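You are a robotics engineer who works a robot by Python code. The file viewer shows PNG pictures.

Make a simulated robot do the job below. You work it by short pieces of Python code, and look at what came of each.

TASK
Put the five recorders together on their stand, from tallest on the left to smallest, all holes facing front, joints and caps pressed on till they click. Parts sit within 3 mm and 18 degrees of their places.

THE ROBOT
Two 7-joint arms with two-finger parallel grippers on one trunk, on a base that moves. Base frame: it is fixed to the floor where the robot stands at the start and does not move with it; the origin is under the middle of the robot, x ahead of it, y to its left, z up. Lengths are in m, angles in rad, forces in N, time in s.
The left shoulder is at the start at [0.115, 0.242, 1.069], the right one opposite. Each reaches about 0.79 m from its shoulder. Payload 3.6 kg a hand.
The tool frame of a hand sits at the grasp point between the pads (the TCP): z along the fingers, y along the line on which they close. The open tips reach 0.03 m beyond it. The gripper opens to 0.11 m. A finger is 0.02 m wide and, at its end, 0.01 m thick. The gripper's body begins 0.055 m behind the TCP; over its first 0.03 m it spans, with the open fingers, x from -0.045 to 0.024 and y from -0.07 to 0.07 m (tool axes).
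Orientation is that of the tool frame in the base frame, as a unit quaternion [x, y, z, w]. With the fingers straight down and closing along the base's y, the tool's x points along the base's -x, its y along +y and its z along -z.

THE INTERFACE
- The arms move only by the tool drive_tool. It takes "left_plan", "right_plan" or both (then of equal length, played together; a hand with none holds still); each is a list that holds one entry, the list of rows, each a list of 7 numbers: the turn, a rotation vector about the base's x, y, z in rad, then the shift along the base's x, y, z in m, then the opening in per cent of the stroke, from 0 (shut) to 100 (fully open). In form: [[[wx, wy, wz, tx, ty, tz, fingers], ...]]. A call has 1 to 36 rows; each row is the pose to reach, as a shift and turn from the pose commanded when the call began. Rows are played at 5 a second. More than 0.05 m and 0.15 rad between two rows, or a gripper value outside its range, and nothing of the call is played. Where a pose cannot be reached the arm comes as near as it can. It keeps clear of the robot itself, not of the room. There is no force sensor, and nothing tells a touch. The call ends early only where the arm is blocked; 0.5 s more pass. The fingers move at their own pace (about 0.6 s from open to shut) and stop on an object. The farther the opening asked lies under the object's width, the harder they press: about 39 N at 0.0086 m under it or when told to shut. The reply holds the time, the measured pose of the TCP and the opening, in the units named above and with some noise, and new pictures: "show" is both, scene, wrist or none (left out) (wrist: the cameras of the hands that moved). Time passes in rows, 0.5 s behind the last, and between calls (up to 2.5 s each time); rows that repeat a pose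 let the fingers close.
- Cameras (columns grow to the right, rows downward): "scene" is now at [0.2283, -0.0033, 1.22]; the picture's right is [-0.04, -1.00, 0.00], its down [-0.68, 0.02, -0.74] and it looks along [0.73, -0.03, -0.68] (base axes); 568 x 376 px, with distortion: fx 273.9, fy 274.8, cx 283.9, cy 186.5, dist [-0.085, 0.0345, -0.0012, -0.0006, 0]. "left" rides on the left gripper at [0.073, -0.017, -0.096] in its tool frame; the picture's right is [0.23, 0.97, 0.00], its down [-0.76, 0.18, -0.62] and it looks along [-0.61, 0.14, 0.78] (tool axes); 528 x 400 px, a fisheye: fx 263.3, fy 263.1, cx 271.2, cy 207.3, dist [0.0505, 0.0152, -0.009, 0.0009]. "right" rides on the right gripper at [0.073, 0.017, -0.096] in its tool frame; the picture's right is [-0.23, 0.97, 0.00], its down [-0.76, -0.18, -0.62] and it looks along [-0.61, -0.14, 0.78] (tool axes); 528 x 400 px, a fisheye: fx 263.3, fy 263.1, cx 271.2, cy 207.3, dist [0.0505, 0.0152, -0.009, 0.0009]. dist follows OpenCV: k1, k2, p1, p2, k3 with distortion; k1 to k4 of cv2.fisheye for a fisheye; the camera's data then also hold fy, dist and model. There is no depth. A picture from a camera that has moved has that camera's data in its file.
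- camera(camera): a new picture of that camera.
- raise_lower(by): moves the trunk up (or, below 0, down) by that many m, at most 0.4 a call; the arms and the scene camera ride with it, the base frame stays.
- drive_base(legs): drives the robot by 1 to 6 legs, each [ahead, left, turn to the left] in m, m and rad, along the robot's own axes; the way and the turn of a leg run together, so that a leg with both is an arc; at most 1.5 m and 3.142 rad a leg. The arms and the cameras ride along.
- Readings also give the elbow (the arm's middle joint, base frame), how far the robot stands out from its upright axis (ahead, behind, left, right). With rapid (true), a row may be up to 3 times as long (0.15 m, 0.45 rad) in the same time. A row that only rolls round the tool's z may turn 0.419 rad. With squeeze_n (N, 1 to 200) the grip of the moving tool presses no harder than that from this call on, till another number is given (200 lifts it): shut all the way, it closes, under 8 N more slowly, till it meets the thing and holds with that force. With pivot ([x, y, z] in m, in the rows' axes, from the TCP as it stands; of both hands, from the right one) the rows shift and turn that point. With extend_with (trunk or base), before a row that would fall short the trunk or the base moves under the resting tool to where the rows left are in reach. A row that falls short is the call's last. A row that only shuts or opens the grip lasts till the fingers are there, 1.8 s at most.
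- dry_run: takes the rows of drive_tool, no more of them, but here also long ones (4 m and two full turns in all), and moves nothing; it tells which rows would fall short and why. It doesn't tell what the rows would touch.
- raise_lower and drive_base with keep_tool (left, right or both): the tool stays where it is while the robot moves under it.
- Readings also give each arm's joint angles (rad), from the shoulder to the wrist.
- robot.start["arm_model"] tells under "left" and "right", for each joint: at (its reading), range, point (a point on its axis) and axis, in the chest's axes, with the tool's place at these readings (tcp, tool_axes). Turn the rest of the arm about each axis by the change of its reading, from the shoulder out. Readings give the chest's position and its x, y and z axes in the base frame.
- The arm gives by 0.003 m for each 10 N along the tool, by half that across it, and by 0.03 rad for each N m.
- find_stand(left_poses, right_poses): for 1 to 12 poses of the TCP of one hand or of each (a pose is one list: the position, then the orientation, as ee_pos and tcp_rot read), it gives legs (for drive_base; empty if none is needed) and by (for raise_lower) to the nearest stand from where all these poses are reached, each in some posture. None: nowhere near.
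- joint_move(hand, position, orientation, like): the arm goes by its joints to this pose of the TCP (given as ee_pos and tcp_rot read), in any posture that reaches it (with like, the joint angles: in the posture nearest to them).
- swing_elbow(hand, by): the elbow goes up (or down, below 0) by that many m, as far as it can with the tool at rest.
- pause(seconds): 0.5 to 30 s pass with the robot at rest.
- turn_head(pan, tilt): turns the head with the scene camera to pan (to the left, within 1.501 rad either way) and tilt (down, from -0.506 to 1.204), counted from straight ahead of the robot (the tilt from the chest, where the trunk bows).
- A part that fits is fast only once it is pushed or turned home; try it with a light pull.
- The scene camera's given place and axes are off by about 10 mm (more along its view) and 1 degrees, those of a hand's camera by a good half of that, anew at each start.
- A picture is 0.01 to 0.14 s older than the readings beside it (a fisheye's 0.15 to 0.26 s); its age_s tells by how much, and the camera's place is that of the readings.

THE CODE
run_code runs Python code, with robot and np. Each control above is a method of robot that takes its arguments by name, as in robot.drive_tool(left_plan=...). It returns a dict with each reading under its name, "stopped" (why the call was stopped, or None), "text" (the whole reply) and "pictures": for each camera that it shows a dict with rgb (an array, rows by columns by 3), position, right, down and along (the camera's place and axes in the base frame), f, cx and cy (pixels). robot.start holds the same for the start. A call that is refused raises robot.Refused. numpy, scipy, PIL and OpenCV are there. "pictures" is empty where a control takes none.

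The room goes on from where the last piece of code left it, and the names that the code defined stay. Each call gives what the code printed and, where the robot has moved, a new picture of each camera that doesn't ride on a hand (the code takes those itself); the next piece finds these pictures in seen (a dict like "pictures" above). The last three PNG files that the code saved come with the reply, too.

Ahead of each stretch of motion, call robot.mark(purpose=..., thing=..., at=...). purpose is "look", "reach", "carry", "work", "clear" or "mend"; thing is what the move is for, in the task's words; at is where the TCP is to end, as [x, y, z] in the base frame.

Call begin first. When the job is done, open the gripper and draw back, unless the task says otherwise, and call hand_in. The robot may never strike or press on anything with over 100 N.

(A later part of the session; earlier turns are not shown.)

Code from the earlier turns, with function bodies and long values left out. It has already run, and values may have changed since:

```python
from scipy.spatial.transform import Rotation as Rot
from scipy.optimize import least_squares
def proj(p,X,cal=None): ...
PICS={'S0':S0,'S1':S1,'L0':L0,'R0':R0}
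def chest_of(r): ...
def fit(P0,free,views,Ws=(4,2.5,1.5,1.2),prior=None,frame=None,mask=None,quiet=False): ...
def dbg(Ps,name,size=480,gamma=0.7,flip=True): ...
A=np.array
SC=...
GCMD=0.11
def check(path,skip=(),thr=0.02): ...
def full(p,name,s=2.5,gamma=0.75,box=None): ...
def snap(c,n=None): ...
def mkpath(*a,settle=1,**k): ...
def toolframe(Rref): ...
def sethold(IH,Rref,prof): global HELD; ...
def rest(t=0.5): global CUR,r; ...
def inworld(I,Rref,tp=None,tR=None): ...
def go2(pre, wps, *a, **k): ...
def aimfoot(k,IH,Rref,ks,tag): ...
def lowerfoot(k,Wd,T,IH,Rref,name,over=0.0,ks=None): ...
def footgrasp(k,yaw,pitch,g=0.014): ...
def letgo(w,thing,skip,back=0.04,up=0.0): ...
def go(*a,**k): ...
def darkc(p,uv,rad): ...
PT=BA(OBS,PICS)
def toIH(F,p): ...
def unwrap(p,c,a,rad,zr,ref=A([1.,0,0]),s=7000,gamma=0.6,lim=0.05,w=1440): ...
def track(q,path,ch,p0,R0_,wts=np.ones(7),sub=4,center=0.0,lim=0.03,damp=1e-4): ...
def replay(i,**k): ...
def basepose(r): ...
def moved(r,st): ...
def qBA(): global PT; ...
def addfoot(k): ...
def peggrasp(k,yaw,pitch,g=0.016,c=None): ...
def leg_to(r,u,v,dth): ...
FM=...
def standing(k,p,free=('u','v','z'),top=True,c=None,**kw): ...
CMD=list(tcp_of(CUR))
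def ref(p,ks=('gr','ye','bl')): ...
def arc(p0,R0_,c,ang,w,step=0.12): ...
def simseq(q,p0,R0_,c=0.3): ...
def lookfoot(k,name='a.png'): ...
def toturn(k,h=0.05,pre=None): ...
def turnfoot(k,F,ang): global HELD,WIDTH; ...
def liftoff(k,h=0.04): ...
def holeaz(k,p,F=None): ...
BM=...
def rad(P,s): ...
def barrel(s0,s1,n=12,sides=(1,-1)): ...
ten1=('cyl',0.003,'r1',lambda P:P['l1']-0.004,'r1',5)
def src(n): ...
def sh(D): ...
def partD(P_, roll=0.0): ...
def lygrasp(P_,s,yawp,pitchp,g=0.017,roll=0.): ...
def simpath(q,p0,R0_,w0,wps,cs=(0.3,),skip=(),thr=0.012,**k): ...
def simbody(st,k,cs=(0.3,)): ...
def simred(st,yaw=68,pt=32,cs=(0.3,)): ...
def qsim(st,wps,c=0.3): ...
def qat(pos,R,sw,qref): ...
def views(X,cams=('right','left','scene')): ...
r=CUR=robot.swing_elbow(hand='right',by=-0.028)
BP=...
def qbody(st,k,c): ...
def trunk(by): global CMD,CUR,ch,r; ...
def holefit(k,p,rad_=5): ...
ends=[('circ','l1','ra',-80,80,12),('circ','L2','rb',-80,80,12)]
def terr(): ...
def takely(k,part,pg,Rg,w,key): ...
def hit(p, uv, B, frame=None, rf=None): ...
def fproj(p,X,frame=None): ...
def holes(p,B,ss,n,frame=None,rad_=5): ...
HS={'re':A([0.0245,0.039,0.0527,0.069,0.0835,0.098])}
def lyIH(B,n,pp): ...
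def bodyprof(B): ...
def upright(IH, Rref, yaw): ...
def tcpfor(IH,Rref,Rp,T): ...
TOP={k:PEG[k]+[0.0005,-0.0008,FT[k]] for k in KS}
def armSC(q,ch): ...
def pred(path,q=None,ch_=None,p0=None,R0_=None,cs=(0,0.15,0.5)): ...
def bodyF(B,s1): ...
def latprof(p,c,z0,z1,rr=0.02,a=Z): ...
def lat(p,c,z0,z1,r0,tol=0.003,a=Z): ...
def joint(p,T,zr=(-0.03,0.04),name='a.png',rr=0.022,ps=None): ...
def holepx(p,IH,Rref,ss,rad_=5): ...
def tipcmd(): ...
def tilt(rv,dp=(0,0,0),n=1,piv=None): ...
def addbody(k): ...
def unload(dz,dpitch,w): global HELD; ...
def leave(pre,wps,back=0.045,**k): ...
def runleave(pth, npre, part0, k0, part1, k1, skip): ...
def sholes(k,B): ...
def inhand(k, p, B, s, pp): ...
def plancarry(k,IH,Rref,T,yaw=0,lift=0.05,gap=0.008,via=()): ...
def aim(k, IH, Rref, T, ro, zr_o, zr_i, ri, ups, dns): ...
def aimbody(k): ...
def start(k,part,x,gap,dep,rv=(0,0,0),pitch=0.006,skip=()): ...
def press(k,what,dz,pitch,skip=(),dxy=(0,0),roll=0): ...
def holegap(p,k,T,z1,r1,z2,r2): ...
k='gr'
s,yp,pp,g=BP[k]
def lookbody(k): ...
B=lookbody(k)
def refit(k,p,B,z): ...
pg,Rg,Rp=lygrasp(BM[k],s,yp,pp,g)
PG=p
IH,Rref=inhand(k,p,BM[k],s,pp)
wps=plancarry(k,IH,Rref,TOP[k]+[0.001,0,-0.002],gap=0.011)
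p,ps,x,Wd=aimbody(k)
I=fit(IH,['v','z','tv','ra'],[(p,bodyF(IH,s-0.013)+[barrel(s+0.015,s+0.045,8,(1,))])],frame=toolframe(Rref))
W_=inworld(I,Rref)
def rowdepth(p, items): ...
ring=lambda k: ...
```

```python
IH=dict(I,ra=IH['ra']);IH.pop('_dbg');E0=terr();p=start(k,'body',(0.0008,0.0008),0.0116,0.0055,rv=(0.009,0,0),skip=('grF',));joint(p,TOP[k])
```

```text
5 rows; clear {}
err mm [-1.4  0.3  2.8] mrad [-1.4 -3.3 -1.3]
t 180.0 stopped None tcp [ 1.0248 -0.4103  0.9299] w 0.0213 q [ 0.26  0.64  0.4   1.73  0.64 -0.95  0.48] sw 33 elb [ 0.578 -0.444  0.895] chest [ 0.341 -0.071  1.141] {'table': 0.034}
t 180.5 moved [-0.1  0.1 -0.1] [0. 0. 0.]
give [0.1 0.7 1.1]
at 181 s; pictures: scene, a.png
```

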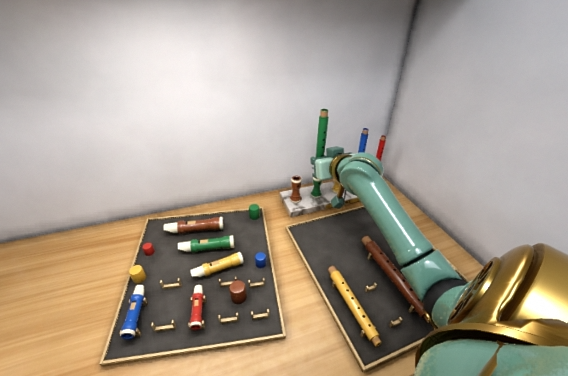

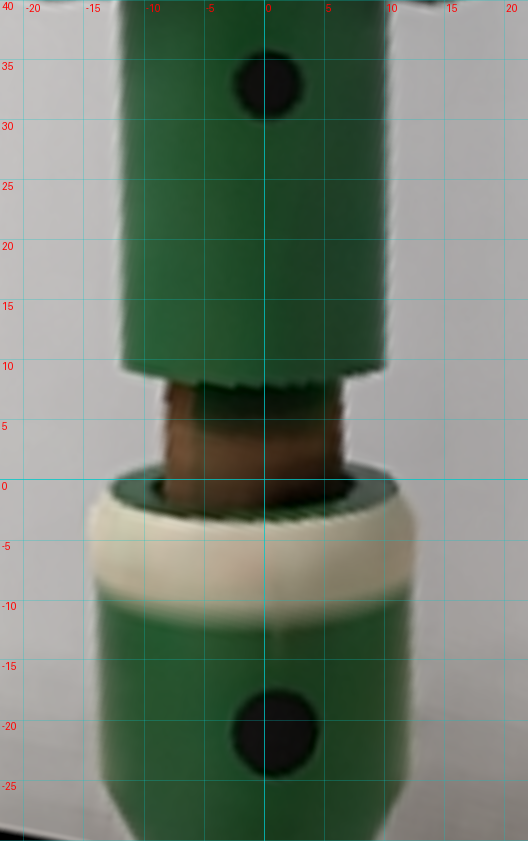

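```python
p=press(k,'joint of body and foot',0.012,0.006,skip=('grF',));joint(p,TOP[k]);g0=holegap(p,k,TOP[k],0.024,0.011,-0.017,0.013);print(g0)
```

```text
5 rows; clear {}
err mm [-1.9 -1.2  9. ] mrad [ -1.2 -15.    4.4]
t 181.8 stopped None tcp [ 1.0247 -0.4118  0.9242] w 0.0213 q [ 0.26  0.63  0.4   1.72  0.62 -0.91  0.46] sw 33 elb [ 0.573 -0.443  0.895] chest [ 0.34  -0.069  1.141] {'table': 0.032}
t 182.3 moved [ 0.   0.  -0.1] [0. 0. 0.]
give [-0.4 -1.   7.3] tilt -0.003 0.0009
38.47
at 182 s; pictures: scene, a.png
```

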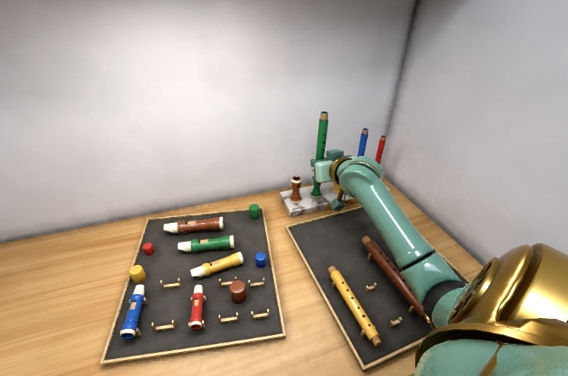

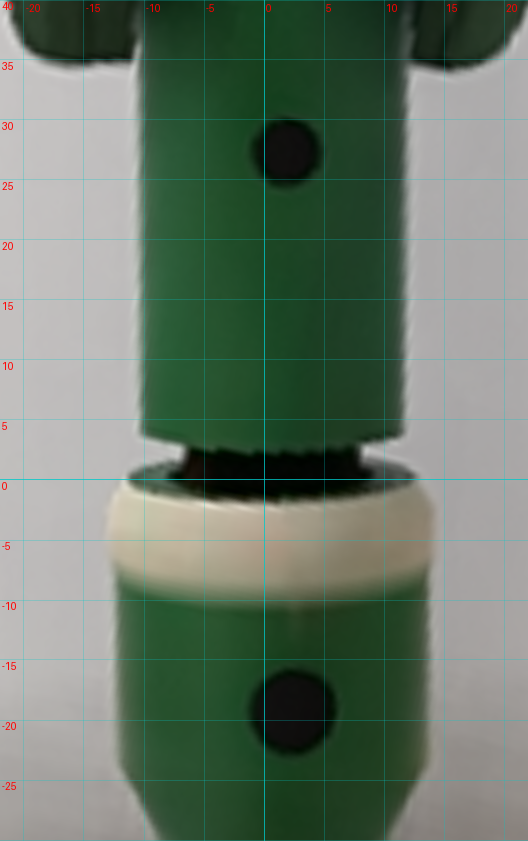

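```python
p=press(k,'joint of body and foot',0.0055,0.007,skip=('grF',));joint(p,TOP[k]);print(holegap(p,k,TOP[k],0.0215,0.011,-0.017,0.013))
print(np.round(holepx(p,IH,Rref,HS[k][:3])-holepx(PG,IH,Rref,HS[k][:3]),2).T)
```

```text
3 rows; clear {}
err mm [-2.4  0.1  9.7] mrad [ -4.5 -21.5   2.1]
t 183.2 stopped None tcp [ 1.0247 -0.4106  0.9195] w 0.0213 q [ 0.25  0.63  0.4   1.71  0.61 -0.9   0.46] sw 34 elb [ 0.572 -0.443  0.893] chest [ 0.34  -0.069  1.141] {'table': 0.031}
t 183.7 moved [0. 0. 0.] [0. 0. 0.]
give [-0.8  0.3  8.1] tilt -0.0025 0.0041
37.9
[[-0.24  0.03  0.03]
 [ 0.05 -0.13 -0.1 ]]
at 184 s; pictures: scene, a.png
```

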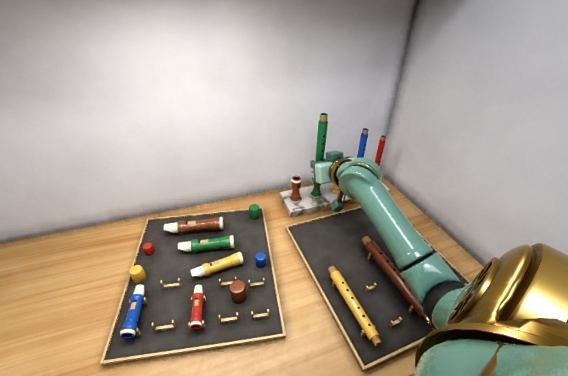

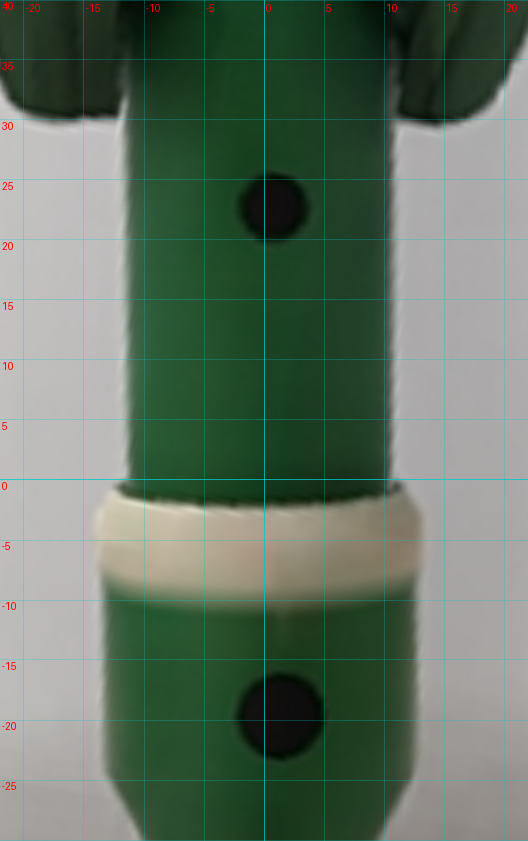

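```python
g0=holegap(p,k,TOP[k],0.0215,0.011,-0.017,0.013)
p=press(k,'joint of body and foot',0.002,0.005,skip=('grF',));print(g0,holegap(p,k,TOP[k],0.0215,0.011,-0.017,0.013))
TOP['gr']=A([1.0419,-0.4112,0.8689]);BM['gr']['l1']=0.0145;addbody('gr')
k='ye';BP['ye']=(0.058,0,68,0.019);s,yp,pp,g=BP[k];pg,Rg,Rp=lygrasp(BM[k],s,yp,pp,g)
pre=unload(0.0085,0.022,0.036)
pth=leave(pre,[(pg+[0.02,0,0.06],Rg,0.038),(pg+[0,0,0.032],Rg,None)],blend=0.03);pred(pth);go([],extra=pth,dry=True,skip=('grB',));print(check(pth[4:]))
```

```text
1 rows; clear {}
err mm [-2.6 -0.2 11.6] mrad [ -2.  -21.2   3.1]
t 184.2 stopped None tcp [ 1.0249 -0.4108  0.9195] w 0.0213 q [ 0.26  0.63  0.4   1.71  0.62 -0.9   0.46] sw 34 elb [ 0.574 -0.443  0.896] chest [ 0.34  -0.07   1.141] {'table': 0.032}
t 184.7 moved [0.  0.1 0. ] [0. 0. 0.]
give [-0.9  0.1 10. ] tilt 0.0028 0.0017
37.9 37.93
  c 0 [-0.36  1.31  0.31  2.3   2.33 -2.16  1.8 ] sw 85 maxerr 0.0000 minmarg 0.21 q6 [-2.24 -0.94] {'table': 0.025, 'brB': 0.02}
  c 0.15 [-0.42  1.35  0.35  2.3   2.3  -2.09  1.75] sw 88 maxerr 0.0000 minmarg 0.21 q6 [-2.15 -0.93] {'table': 0.029, 'brB': 0.021}
  c 0.5 [-0.42  1.35  0.35  2.3   2.3  -2.09  1.75] sw 88 maxerr 0.0000 minmarg 0.21 q6 [-2.13 -0.92] {'table': 0.037, 'brB': 0.023}
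18 rows; clear {'yeB': (0.0151, 'fing', 17)}
every row is in reach
{'yeB': (0.0151, 'fing', 13)}
at 185 s; pictures: scene
```

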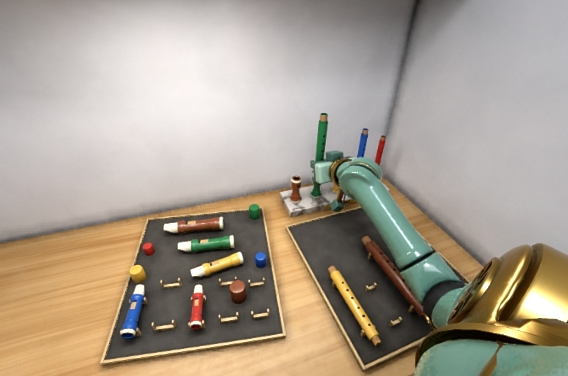

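```python
def lookbody(k):
    rest();p=snap('right');full(p,'b.png',2.0);B=BM[k]
    X=A(sorted([PT['h%s%d'%(k,i)] for i in range(6)],key=lambda X:X[0]))[:4];uv=proj(p,X);c=A([darkc(p,u,6) for u in uv])
    s_=least_squares(lambda x:np.r_[(proj(p,X+x)-c).ravel(),x[2]/0.005],np.zeros(3),x_scale=0.001,loss='soft_l1',f_scale=0.3);x=s_.x;print('shift',np.round(x*1000,1),np.round(s_.fun,1))
    B=refit(k,p,dict(B,u=B['u']+x[0],v=B['v']+x[1]),B['z']+x[2]);dbg([B],'a.png',600);return B
runleave(pth,2,'body','gr','body','ye',('grB',));B=lookbody(k)
```

```text
2 rows; clear {}
err mm [-0.  -0.5  1.8] mrad [-2.2 -0.4  3.3]
t 185.4 stopped None tcp [ 1.0259 -0.4112  0.9178] w 0.0365 q [ 0.25  0.63  0.4   1.71  0.61 -0.9   0.46] sw 33 elb [ 0.571 -0.438  0.892] chest [ 0.341 -0.071  1.141] {'table': 0.031}
16 rows; clear {'yeB': (0.0151, 'fing', 15)}
err mm [-1.8  0.7  1.9] mrad [2.5 1.1 3.1]
t 189.0 stopped None tcp [ 0.6634 -0.3316  0.856 ] w 0.0377 q [-0.3   1.27  0.24  2.29  2.29 -2.18  1.8 ] sw 84 elb [ 0.564 -0.566  1.051] chest [ 0.341 -0.071  1.142] {'table': 0.096, 'right': 0.066}
t 189.5 moved [-0.1 -0.2  0.3] [0. 0. 0.]
shift [-1.7 -0.3  0.8] [ 0.1  0.3  0.2 -0.3 -0.1 -0.2 -0.2  0.2  0.2]
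u=0.5979(0.1) v=-0.3348(0.1) az=0.0332(0.8) ra=0.0101(0.1) rb=0.0112(0.1) [('R56', 54, 54, 0.1)]
at 190 s; pictures: scene, b.png, a.png
```

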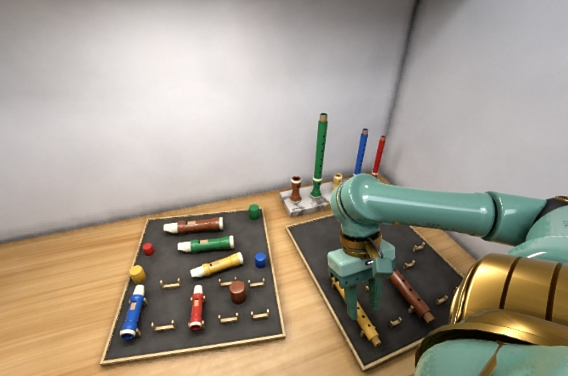

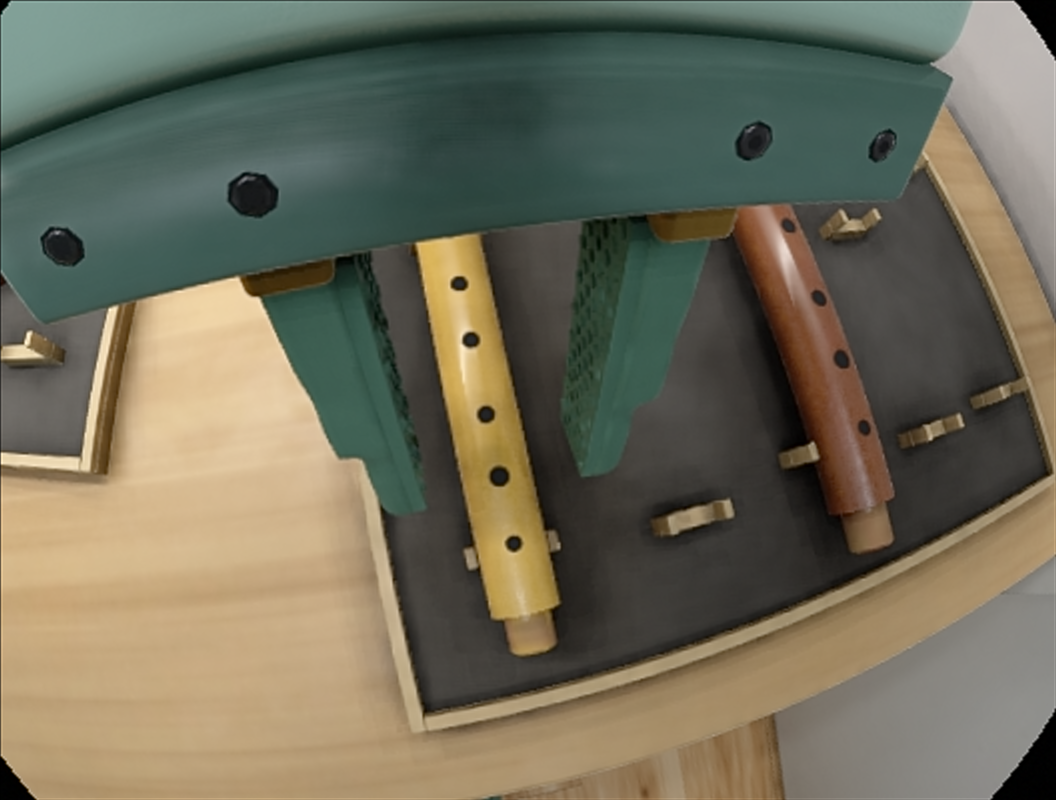

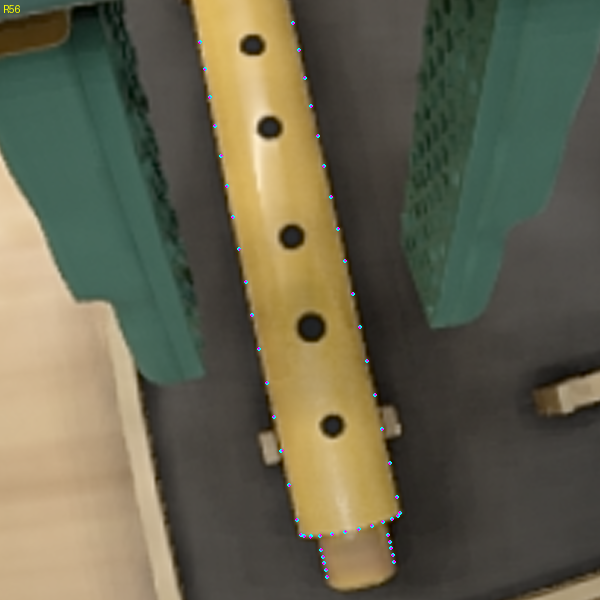

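```python
BM[k]=dict(B,az=0.030);pg,Rg,Rp=lygrasp(BM[k],s,yp,pp,g)
takely(k,'body',pg,Rg,0.010,k+'B');rest();p=snap('right');PG=p
IH,Rref=inhand(k,p,BM[k],s,pp);IH['tv']=0.005;IH['v']=-0.0005;sethold(IH,Rref,bodyprof(IH));SC.pop(k+'B',None)
wps=plancarry(k,IH,Rref,TOP[k]+[0.0012,0,-0.0015],gap=0.010)
```

```text
5 rows; clear {}
err mm [-1.6  0.3  2.3] mrad [4.  3.3 4.1]
t 191.0 stopped None tcp [ 0.6634 -0.333   0.8231] w 0.0193 q [-0.25  1.2   0.11  2.24  2.17 -2.15  1.73] sw 82 elb [ 0.56  -0.557  1.03 ] chest [ 0.341 -0.071  1.142] {'table': 0.063, 'right': 0.071}
at [ 0.0003 -0.0002  0.0001]
t 191.5 moved [0. 0. 0.] [0. 0. 0.]
z 0.8031 model 0.8057 ra 0.0103 holes [0.9 1.6 2.  2.2 0.6]
u=0.5975(0.1) v=-0.3355(0.0) az=0.0339(1.5) ra=0.0101(0.0) rb=0.0113(0.2) [('R57', 50, 50, 0.08)]
axis in tool [ 0.     -0.0004  0.0206]
IH [ 0.0193 -0.0004 -0.0657] -0.003208562839812917 -0.00027285871279017227 holes at 182.2
  c 0 [ 0.37  0.54  0.68  1.63  0.87 -1.09  0.08] sw 17 maxerr 0.0000 minmarg 0.20 q6 [-2.33 -1.09] {'table': 0.011, 'brB': 0.014}
  c 0.15 [ 0.25  0.67  0.58  1.63  0.87 -0.97  0.23] sw 31 maxerr 0.0000 minmarg 0.20 q6 [-2.25 -0.97] {'table': 0.028, 'brB': 0.027}
  c 0.5 [ 0.16  0.78  0.5   1.63  0.85 -0.88  0.36] sw 41 maxerr 0.0000 minmarg 0.20 q6 [-2.2  -0.88] {'table': 0.046}
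17 rows; clear {'tray': (0.0177, 'fing', 0), 'yeF': (0.0039, 'held', 16)}
every row is in reach
at 192 s; pictures: scene, a.png
```

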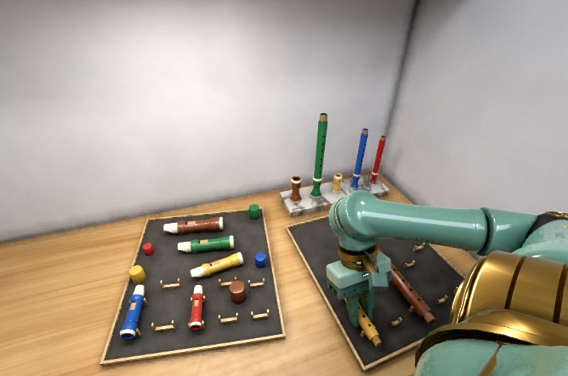

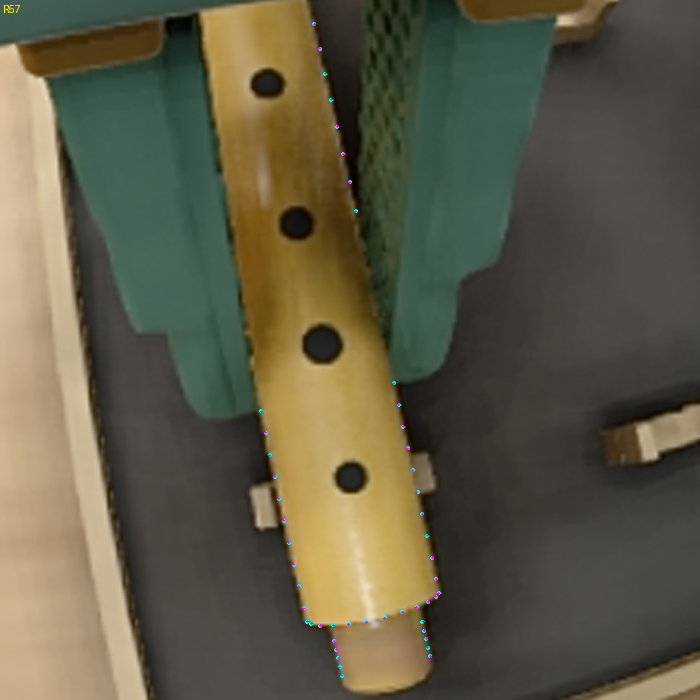

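```python
IH['u']=0.0183;sethold(IH,Rref,bodyprof(IH))
Rp=upright(IH,Rref,0);hov=tcpfor(IH,Rref,Rp,TOP[k]+[0.0012,0,0.0085])
def mixR(a,b,t): return Rot.from_rotvec((b*a.inv()).as_rotvec()*t)*a
for nm,via in [('late',[(A([0.84,-0.42,0.92]),mixR(CMD[1],Rp,0.25),None)]),('early',[(A([0.80,-0.40,0.93]),mixR(CMD[1],Rp,0.7),None)]),('high',[(A([0.83,-0.40,0.98]),mixR(CMD[1],Rp,0.5),None)]),('right',[(A([0.80,-0.47,0.92]),mixR(CMD[1],Rp,0.45),None)]),('left',[(A([0.86,-0.36,0.92]),mixR(CMD[1],Rp,0.5),None)])]:
    w_=[(CMD[0]+[0,0,0.05],CMD[1],None)]+via+[(hov+[-0.05,0.0,0.012],Rp,None),(hov,Rp,None,0.025)];pth=mkpath(CMD[0],CMD[1],GCMD,w_,settle=0,blend=0.04);print(nm,len(pth),check(pth));pred(pth,cs=(0,0.15))
```

```text
late 19 {'tray': (0.0177, 'fing', 0), 'yeF': (0.0039, 'held', 18)}
  c 0 [ 0.32  0.59  0.63  1.62  0.87 -1.04  0.14] sw 23 maxerr 0.0000 minmarg 0.22 q6 [-2.28 -1.04] {'table': 0.021, 'brB': 0.017}
  c 0.15 [ 0.24  0.7   0.56  1.62  0.86 -0.95  0.26] sw 33 maxerr 0.0000 minmarg 0.22 q6 [-2.24 -0.95] {'table': 0.035, 'brB': 0.032}
early 18 {'tray': (0.0179, 'fing', 0), 'yeF': (0.0039, 'held', 17)}
  c 0 [ 0.41  0.5   0.71  1.62  0.86 -1.13  0.03] sw 13 maxerr 0.0000 minmarg 0.04 q6 [-2.37 -1.13] {'table': -0.002, 'brB': 0.015}
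  c 0.15 [ 0.27  0.66  0.58  1.62  0.87 -0.98  0.21] sw 29 maxerr 0.0000 minmarg 0.04 q6 [-2.28 -0.98] {'table': 0.022, 'brB': 0.025}
high 17 {'tray': (0.0177, 'fing', 0), 'yeF': (0.0039, 'held', 16)}
  c 0 [ 0.38  0.53  0.69  1.62  0.87 -1.1   0.06] sw 16 maxerr 0.0000 minmarg 0.20 q6 [-2.36 -1.1 ] {'table': 0.011, 'brB': 0.014}
  c 0.15 [ 0.28  0.64  0.59  1.62  0.87 -1.    0.2 ] sw 28 maxerr 0.0000 minmarg 0.20 q6 [-2.31 -1.  ] {'table': 0.025, 'brB': 0.022}
right 17 {'tray': (0.0177, 'fing', 0), 'yeF': (0.0039, 'held', 16)}
  c 0 [ 0.5   0.41  0.8   1.62  0.85 -1.21 -0.08] sw 3 maxerr 0.0000 minmarg 0.21 q6 [-2.5  -1.21] {'table': 0.001, 'brB': 0.016}
  c 0.15 [ 0.35  0.56  0.66  1.62  0.87 -1.07  0.1 ] sw 19 maxerr 0.0000 minmarg 0.21 q6 [-2.39 -1.07] {'table': 0.012, 'brB': 0.014}
left 17 {'tray': (0.0177, 'fing', 0), 'yeF': (0.0039, 'held', 16)}
  c 0 [ 0.25  0.68  0.57  1.62  0.86 -0.96  0.24] sw 32 maxerr 0.0000 minmarg 0.21 q6 [-2.2  -0.96] {'table': 0.035, 'brB': 0.03}
  c 0.15 [ 0.17  0.78  0.5   1.62  0.85 -0.88  0.36] sw 41 maxerr 0.0000 minmarg 0.21 q6 [-2.15 -0.88] {}
at 192 s; pictures: none, as the robot has not moved
```

```python
go(w_,'carry','body of the yellow recorder',settle=0,blend=0.04);print(armSC(CUR['right_joint angles'],chest_of(CUR)));p,ps,x,Wd=aimbody(k)
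print(np.round(holepx(p,IH,Rref,HS[k][:3])-holepx(PG,IH,Rref,HS[k][:3]),2).T)
I=fit(IH,['v','z','tv','ra'],[(p,bodyF(IH,s-0.013)+[barrel(s+0.015,s+0.045,8,(1,))])],frame=toolframe(Rref));W_=inworld(I,Rref);print(W_['tu'],W_['tv'])
rowdepth(p,[ring(k_) for k_ in ('br','gr','ye','bl','re')]);
```

```text
17 rows; clear {'tray': (0.0177, 'fing', 0), 'yeF': (0.0039, 'held', 16)}
err mm [-2.  -1.8  3.5] mrad [-1.5  0.4 -1.9]
t 195.4 stopped None tcp [ 1.0234 -0.4807  0.9381] w 0.0193 q [ 0.26  0.68  0.58  1.62  0.87 -0.98  0.23] sw 31 elb [ 0.578 -0.458  0.905] chest [ 0.341 -0.071  1.141] {'table': 0.043}
{'brB': (0.028, 'elbow')}
t 195.9 moved [-0.1 -0.1 -0.1] [ 0.5 -0.1  2.7]
held at [-0.001  -0.0019  0.0119] 0.0003 0.001
hand: stand [ 1.73 11.71] held [1.96 9.96]
scene: held [[0.52, 10.22], [0.52, 10.4], [0.34, 10.46]] stand [[-0.03, 8.46], [-0.18, 9.31], [-0.68, 14.65]]
shift by pictures [1.04 0.15] by readings [0.98 1.93]
[[-0.62 -0.28 -0.51]
 [-2.48 -2.64 -2.81]]
v=-0.0005(0.0) z=-0.0668(0.1) tv=0.0060(1.0) ra=0.0098(0.0) [('R58', 50, 50, 0.11)]
0.0003120112691587825 0.001959985486758126
row [[0.93, 14.95], [0.63, 13.7], [1.69, 12.2], [0.3, 10.8], [1.55, 9.09]] shift [-0.23 -1.2 ]
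at 196 s; pictures: scene, a.png, b.png
```

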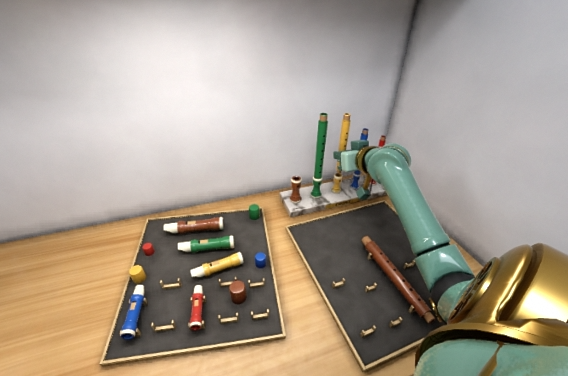

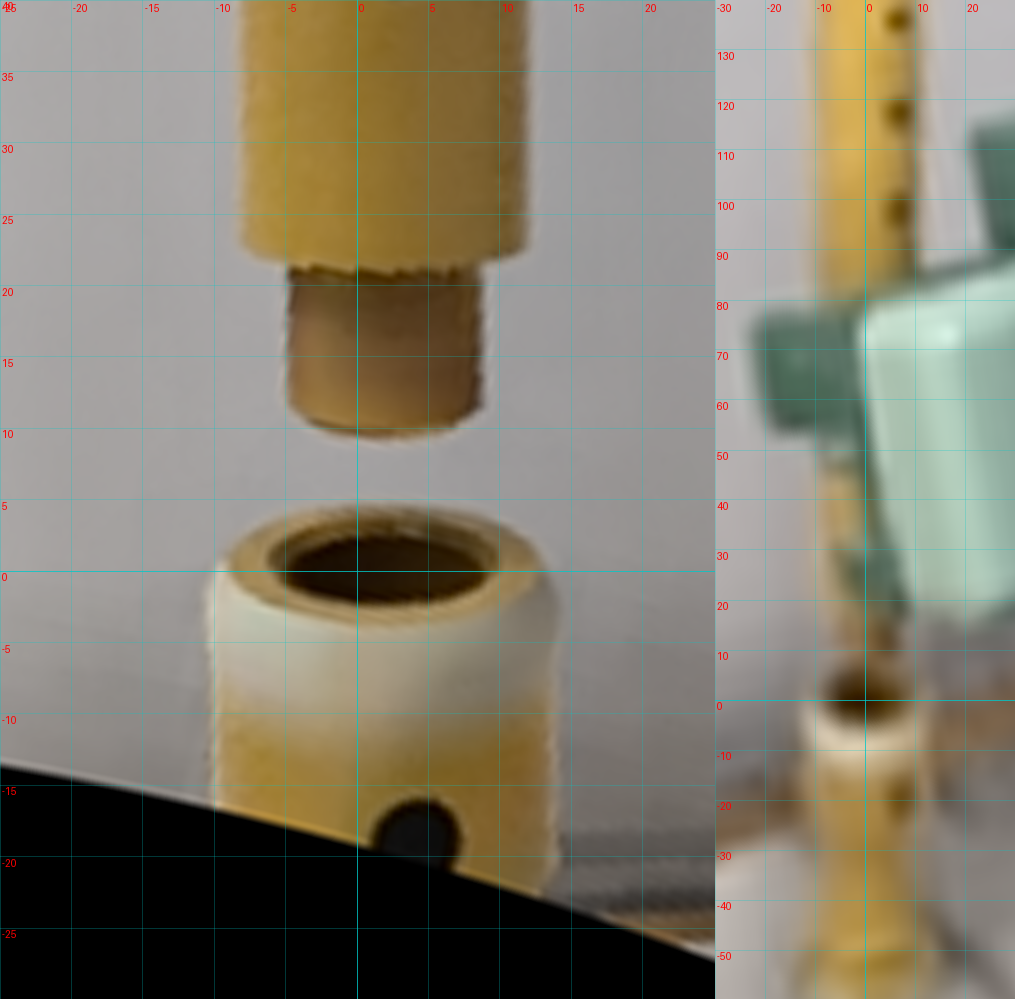

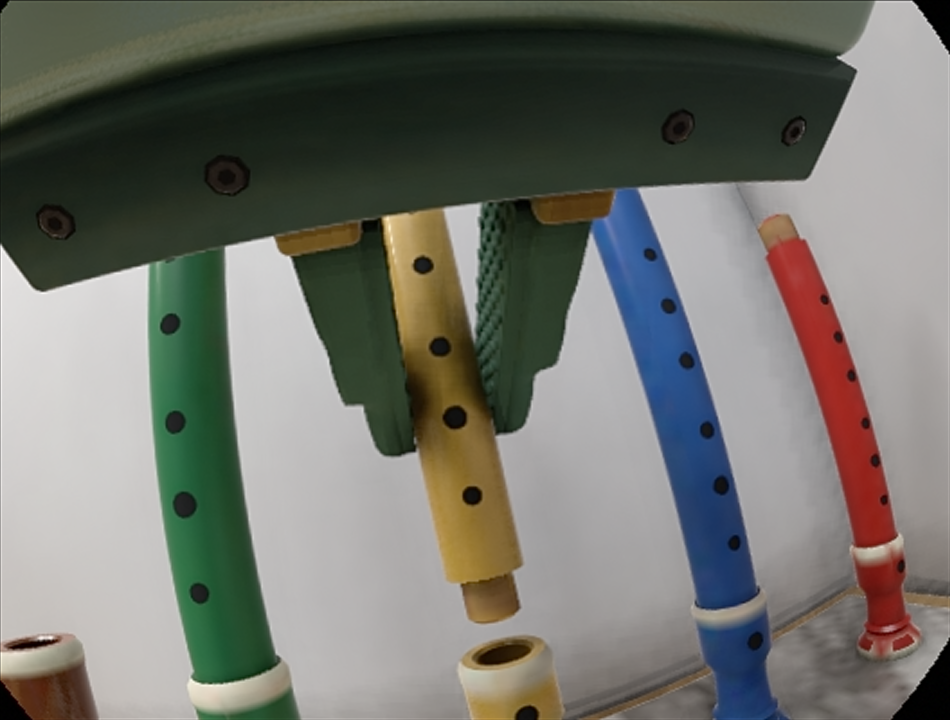

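```python
PG=p;IH=dict(I,ra=IH['ra']);IH.pop('_dbg');E0=terr();p=start(k,'body',(0.0009,0.0001),0.0103,0.0058,rv=(0.002,0,0),skip=('yeF',));joint(p,TOP[k])
print(np.round(holepx(p,IH,Rref,HS[k][:3])-holepx(PG,IH,Rref,HS[k][:3]),2).T)
```

```text
5 rows; clear {}
err mm [-0.1  0.2  4.3] mrad [-2.1 -3.  -3.6]
t 197.2 stopped None tcp [ 1.0267 -0.4788  0.9229] w 0.0193 q [ 0.25  0.66  0.56  1.59  0.86 -0.93  0.2 ] sw 31 elb [ 0.574 -0.452  0.905] chest [ 0.341 -0.071  1.141] {'table': 0.04}
t 197.7 moved [0.1 0.1 0. ] [-1.1  0.2  1.6]
give [2.2 2.1 0.9]
[[-0.   -0.06 -0.04]
 [ 0.01  0.    0.  ]]
at 198 s; pictures: scene, a.png
```

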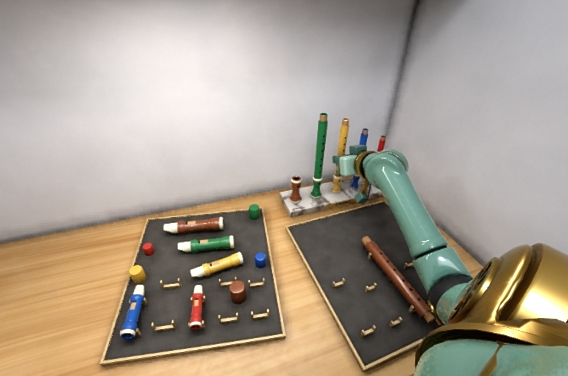

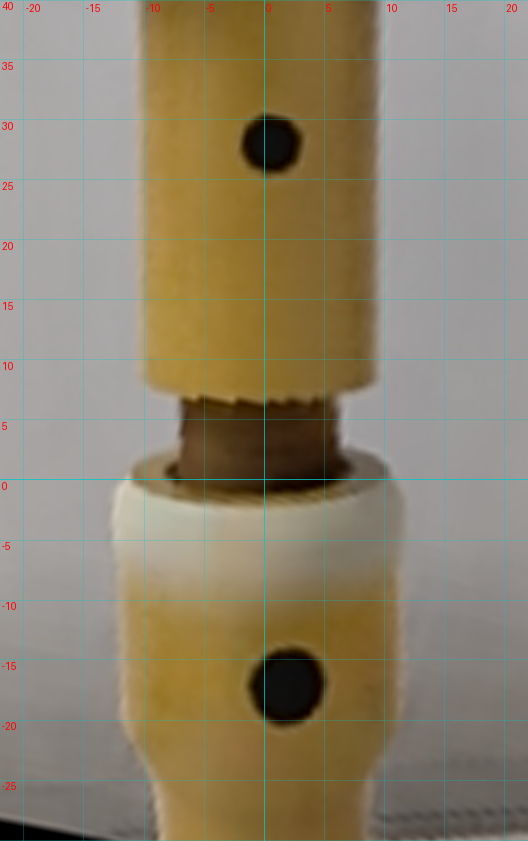

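```python
p=press(k,'joint of body and foot',0.0125,0.011,skip=('yeF',));joint(p,TOP[k]);g0=holegap(p,k,TOP[k],0.019,0.010,-0.015,0.0117);print(g0)
print(np.round(holepx(p,IH,Rref,HS[k][:3])-holepx(PG,IH,Rref,HS[k][:3]),2).T)
```

```text
5 rows; clear {}
err mm [-1.9 -0.3  9.2] mrad [ -5.4 -13.5  -5.8]
t 199.0 stopped None tcp [ 1.0256 -0.4793  0.9155] w 0.0193 q [ 0.25  0.66  0.56  1.58  0.85 -0.9   0.19] sw 31 elb [ 0.573 -0.452  0.901] chest [ 0.34  -0.069  1.142] {'table': 0.04}
t 199.5 moved [-0.1  0.   0. ] [ 0.9 -1.3  5.7]
give [0.2 1.6 5.8] tilt 0.0022 0.0034
33.91
[[ 0.01 -0.04 -0.  ]
 [ 0.01  0.01  0.  ]]
at 200 s; pictures: scene, a.png
```

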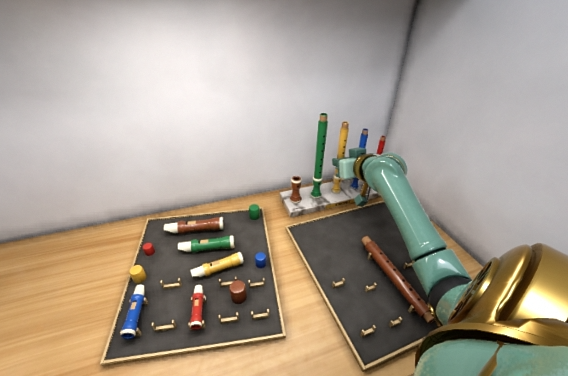

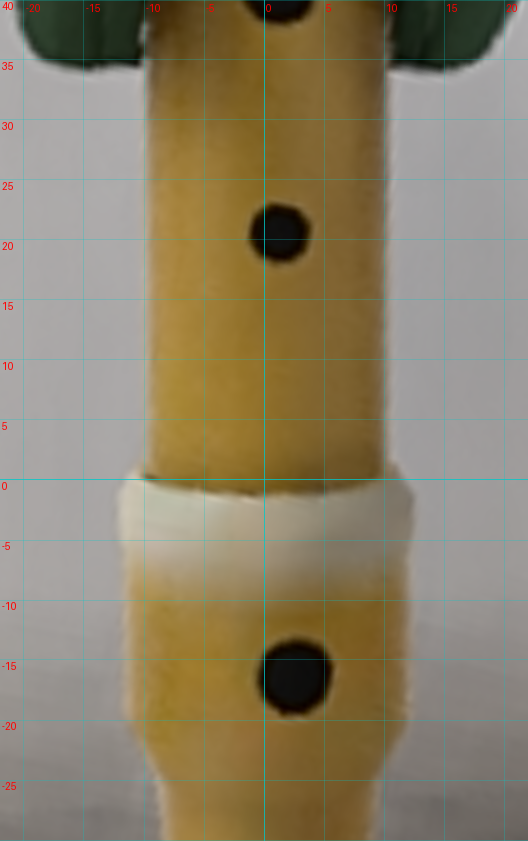

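```python
p=press(k,'joint of body and foot',0.003,0.005,skip=('yeF',));print(g0,holegap(p,k,TOP[k],0.019,0.010,-0.015,0.0117))
TOP['ye']=A([1.0426,-0.4794,0.8607]);addbody('ye')
k='br';BP['br']=(0.06,0,69,0.018);s,yp,pp,g=BP[k];pg,Rg,Rp=lygrasp(BM[k],s,yp,pp,g)
pre=unload(0.008,0.02,0.034)
pth=leave(pre,[(pg+[0.02,0,0.06],Rg,0.042),(pg+[0,0,0.033],Rg,None)],blend=0.03);pred(pth);go([],extra=pth,dry=True,skip=('yeB',));print(check(pth[4:]))
```

```text
2 rows; clear {}
err mm [-2.7 -0.3 12. ] mrad [ -5.6 -24.1  -2.9]
t 200.1 stopped None tcp [ 1.0251 -0.4792  0.9154] w 0.0193 q [ 0.25  0.65  0.56  1.58  0.84 -0.9   0.18] sw 31 elb [ 0.576 -0.454  0.9  ] chest [ 0.34  -0.069  1.142] {'table': 0.04}
t 200.6 moved [-0.2 -0.   0.8] [-0.2 -1.6 -0.2]
give [-0.8  1.5  9.4] tilt -0.0037 0.0048
33.91 34.01
  c 0 [-0.89  1.06  0.95  2.16  2.34 -2.35  1.45] sw 84 maxerr 0.0000 minmarg 0.24 q6 [-2.38 -0.92] {'table': 0.032, 'brB': 0.028, 'right': 0.043}
  c 0.15 [-0.91  1.07  0.96  2.16  2.33 -2.33  1.44] sw 85 maxerr 0.0000 minmarg 0.22 q6 [-2.36 -0.91] {'table': 0.037, 'brB': 0.029, 'right': 0.043}
  c 0.5 [-0.91  1.07  0.96  2.16  2.33 -2.33  1.44] sw 85 maxerr 0.0000 minmarg 0.23 q6 [-2.37 -0.89] {'table': 0.045, 'brB': 0.032, 'right': 0.043}
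18 rows; clear {'brB': (0.0145, 'fing', 17)}
every row is in reach
{'brB': (0.0145, 'fing', 13)}
at 201 s; pictures: scene
```

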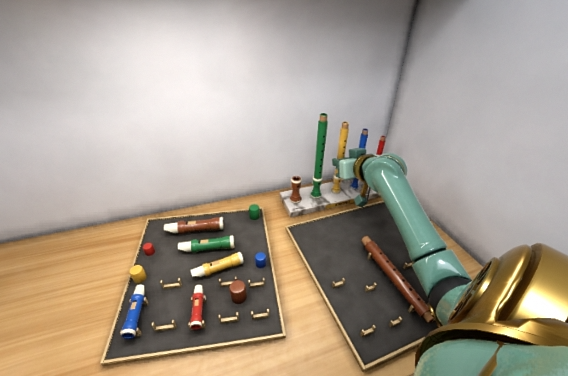

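```python
runleave(pth,2,'body','ye','body','br',('yeB',));B=lookbody(k);ps=snap('scene',12);full(ps,'c.png',3.2,box=(90,90,420,376))
```

```text
2 rows; clear {}
err mm [-2.   0.   2.8] mrad [-4.1 -1.5 -4.7]
t 201.4 stopped None tcp [ 1.0244 -0.479   0.9138] w 0.0342 q [ 0.24  0.65  0.56  1.58  0.84 -0.9   0.18] sw 31 elb [ 0.574 -0.455  0.901] chest [ 0.341 -0.07   1.14 ] {'table': 0.037}
16 rows; clear {'brB': (0.0145, 'fing', 15)}
err mm [-1.3 -0.3  3.2] mrad [2.  0.6 2.3]
t 205.2 stopped None tcp [ 0.6647 -0.454   0.8605] w 0.042 q [-0.87  1.06  0.91  2.15  2.3  -2.32  1.43] sw 84 elb [ 0.476 -0.587  1.06 ] chest [ 0.34  -0.07   1.142] {'right': 0.044}
t 205.7 moved [0.  0.  0.1] [0. 0. 0.]
shift [-1.3 -1.3  0.4] [ 0.1 -0.3  0.2  0.5  0.   0.  -0.5 -0.1  0.1]
u=0.5989(0.1) v=-0.4572(0.1) az=0.0322(1.1) ra=0.0124(0.1) rb=0.0135(0.2) [('R62', 52, 54, 0.16)]
at 206 s; pictures: scene, b.png, a.png, c.png
```

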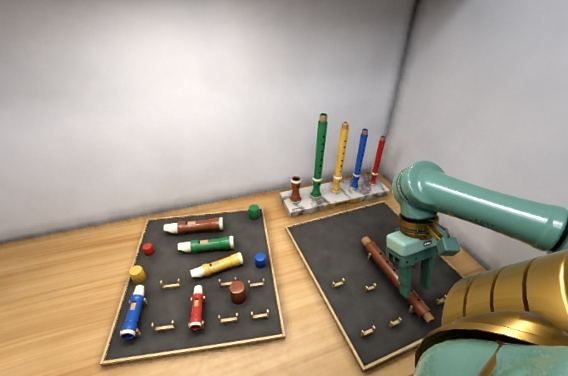

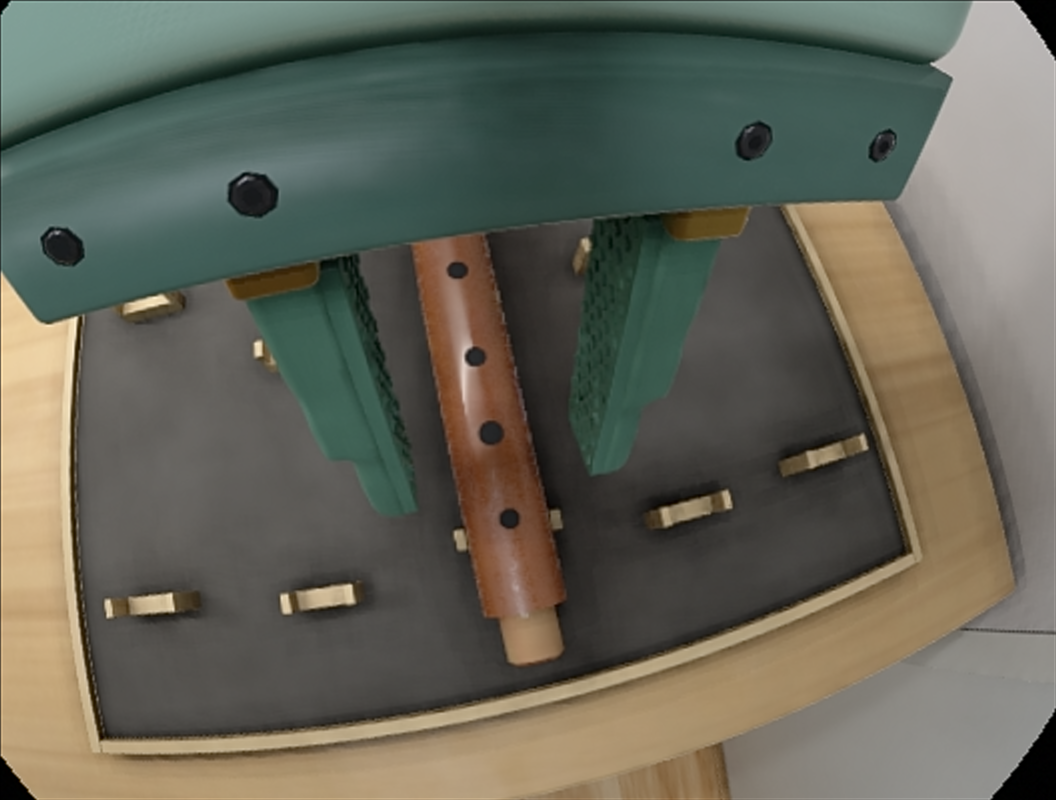

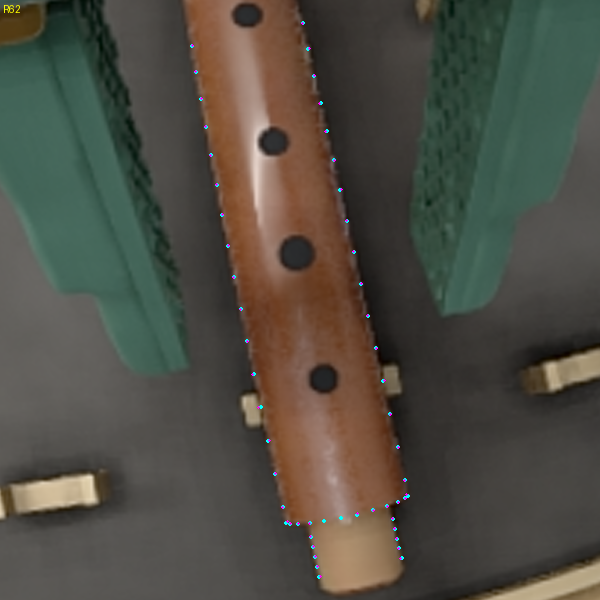

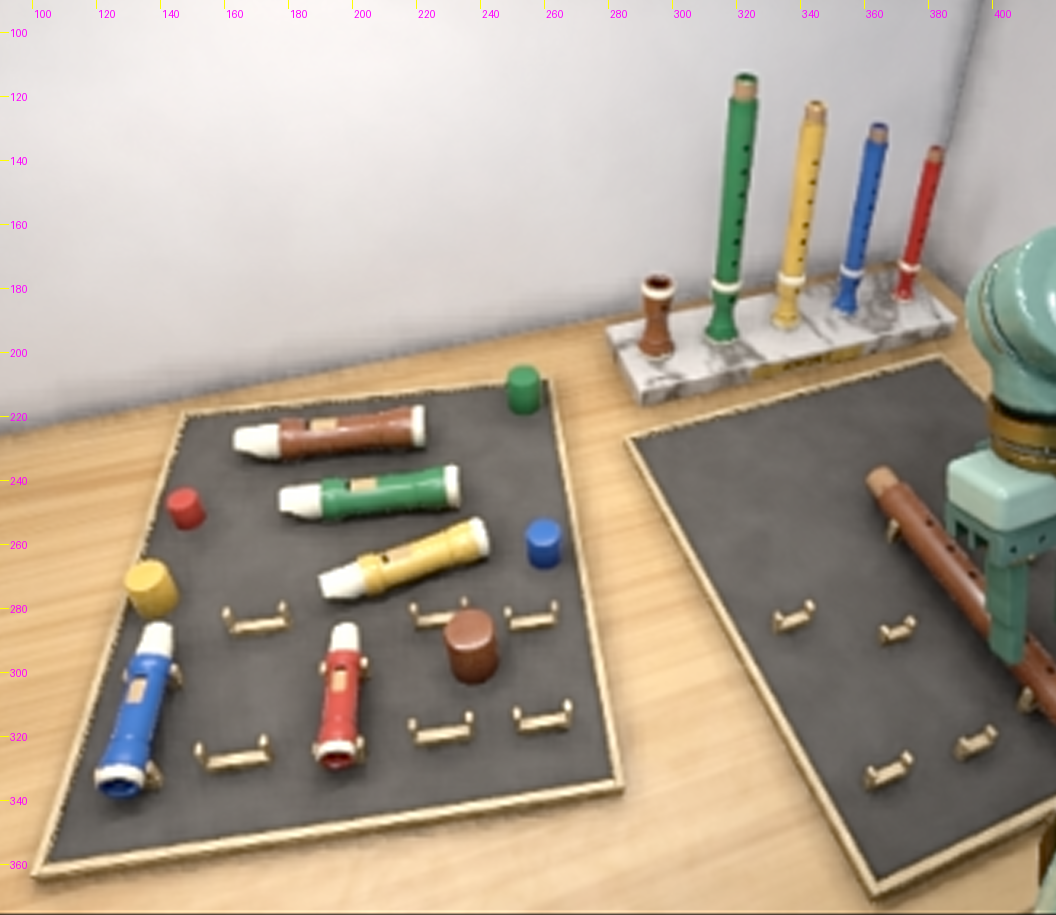

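```python
PSL=ps;BM[k]=dict(B,az=0.029);BP['br']=(0.062,0,69,0.018);s,yp,pp,g=BP[k];pg,Rg,Rp=lygrasp(BM[k],s,yp,pp,g)
HS['br']=HS['br'][:3]
takely(k,'body',pg,Rg,0.014,k+'B');rest();p=snap('right');PG=p
IH,Rref=inhand(k,p,BM[k],s,pp);IH['tv']=0.005;IH['v']=-0.0005;sethold(IH,Rref,bodyprof(IH));SC.pop(k+'B',None)
wps=plancarry(k,IH,Rref,TOP[k]+[0.0012,0,-0.0015],gap=0.0115)
```

```text
5 rows; clear {}
err mm [-1.2 -0.2  1.6] mrad [-2.5 -0.8 -0.9]
t 207.3 stopped None tcp [ 0.6673 -0.4551  0.823 ] w 0.0241 q [-0.73  1.02  0.71  2.08  2.15 -2.28  1.35] sw 83 elb [ 0.475 -0.577  1.035] chest [ 0.341 -0.071  1.144] {'table': 0.066, 'right': 0.052}
at [ 0.0001  0.0001 -0.0017]
t 207.8 moved [-0.2  0.1  0. ] [2.9 1.6 3.5]
z 0.8066 model 0.8074 ra 0.0124 holes [ 0.  -0.1  0. ]
u=0.5987(0.1) v=-0.4580(0.0) az=0.0400(1.2) ra=0.0123(0.0) rb=0.0135(0.2) [('R63', 50, 50, 0.15)]
axis in tool [ 0.0006 -0.0003  0.0168]
IH [ 0.0156 -0.0008 -0.0686] -0.000781601111654059 0.00851273060699759 holes at 179.9
  c 0 [ 0.33  0.81  0.1   1.83  0.5  -1.09  0.95] sw 47 maxerr 0.0000 minmarg 0.27 q6 [-2.34 -1.09] {'right': 0.045}
  c 0.15 [ 0.33  0.83  0.08  1.83  0.5  -1.08  0.97] sw 48 maxerr 0.0000 minmarg 0.27 q6 [-2.33 -1.08] {'right': 0.044}
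  c 0.5 [ 0.33  0.83  0.09  1.83  0.5  -1.08  0.96] sw 48 maxerr 0.0000 minmarg 0.27 q6 [-2.3  -1.08] {'right': 0.043}
17 rows; clear {'tray': (0.0182, 'fing', 0), 'brF': (0.0041, 'held', 16)}
every row is in reach
at 208 s; pictures: scene, a.png
```

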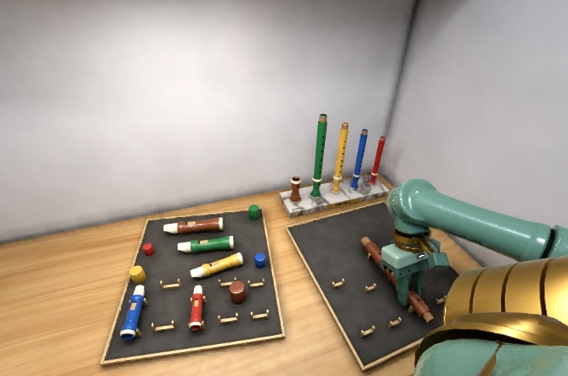

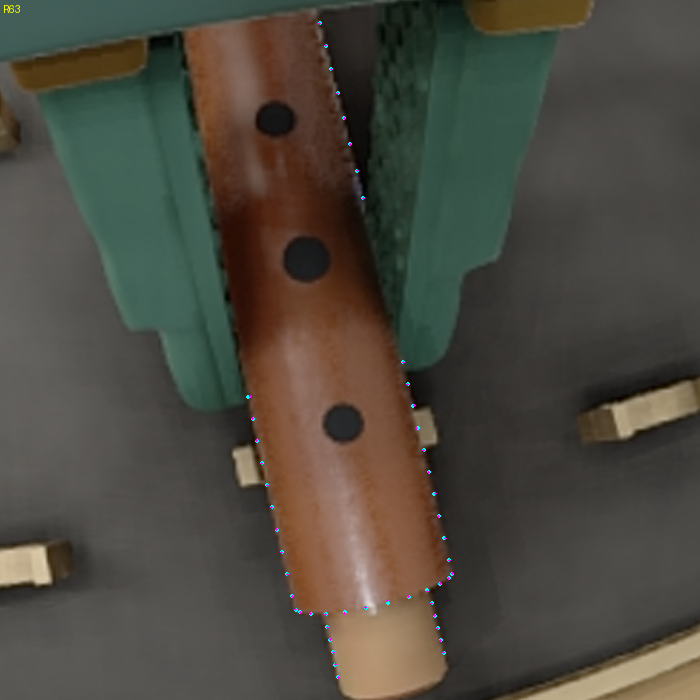

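```python
IH['u']+=0.0003
go(wps,'carry','body of the brown recorder',settle=0,blend=0.025);p,ps,x,Wd=aimbody(k)
print(np.round(holepx(p,IH,Rref,HS[k][:3],7)-holepx(PG,IH,Rref,HS[k][:3],7),2).T)
I=fit(IH,['v','z','tv','ra'],[(p,bodyF(IH,s-0.013)+[barrel(s+0.015,s+0.045,8,(1,))])],frame=toolframe(Rref));W_=inworld(I,Rref);print(W_['tu'],W_['tv'])
rowdepth(p,[ring(k_) for k_ in ('br','gr','ye','bl')]);
```

```text
17 rows; clear {'tray': (0.0182, 'fing', 0), 'brF': (0.0041, 'held', 16)}
err mm [-2.9 -1.1  0.6] mrad [-3.5 -1.3 -3.6]
t 211.6 stopped None tcp [ 1.024  -0.3442  0.9575] w 0.0241 q [ 0.33  0.82  0.1   1.84  0.49 -1.09  0.96] sw 48 elb [ 0.604 -0.472  0.936] chest [ 0.341 -0.07   1.142] {'table': 0.072}
t 212.1 moved [-0.2 -0.  -0.3] [-1.6  0.2 -1.1]
held at [-0.0016 -0.0015  0.0103] -0.001 0.0051
hand: stand [ 0.95 14.75] held [ 1.65 12.36]
scene: held [[-1.06, 10.48], [0.49, 12.49], [0.89, 12.6]] stand [[0.1, 9.7], [-0.14, 10.79], [0.31, 16.65]]
shift by pictures [-0.88  0.78] by readings [1.6  1.55]
[[ 0.32 -0.02 -0.48]
 [ 0.02 -0.12  0.3 ]]
v=-0.0005(0.0) z=-0.0686(0.1) tv=0.0051(1.0) ra=0.0121(0.0) [('R64', 50, 50, 0.11)]
-0.0010400529741229991 0.005249083600862733
row [[1.99, 14.05], [1.07, 11.61], [1.25, 12.23], [-0.84, 9.13]] shift [ 1.42 -2.27]
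at 212 s; pictures: scene, a.png, b.png
```

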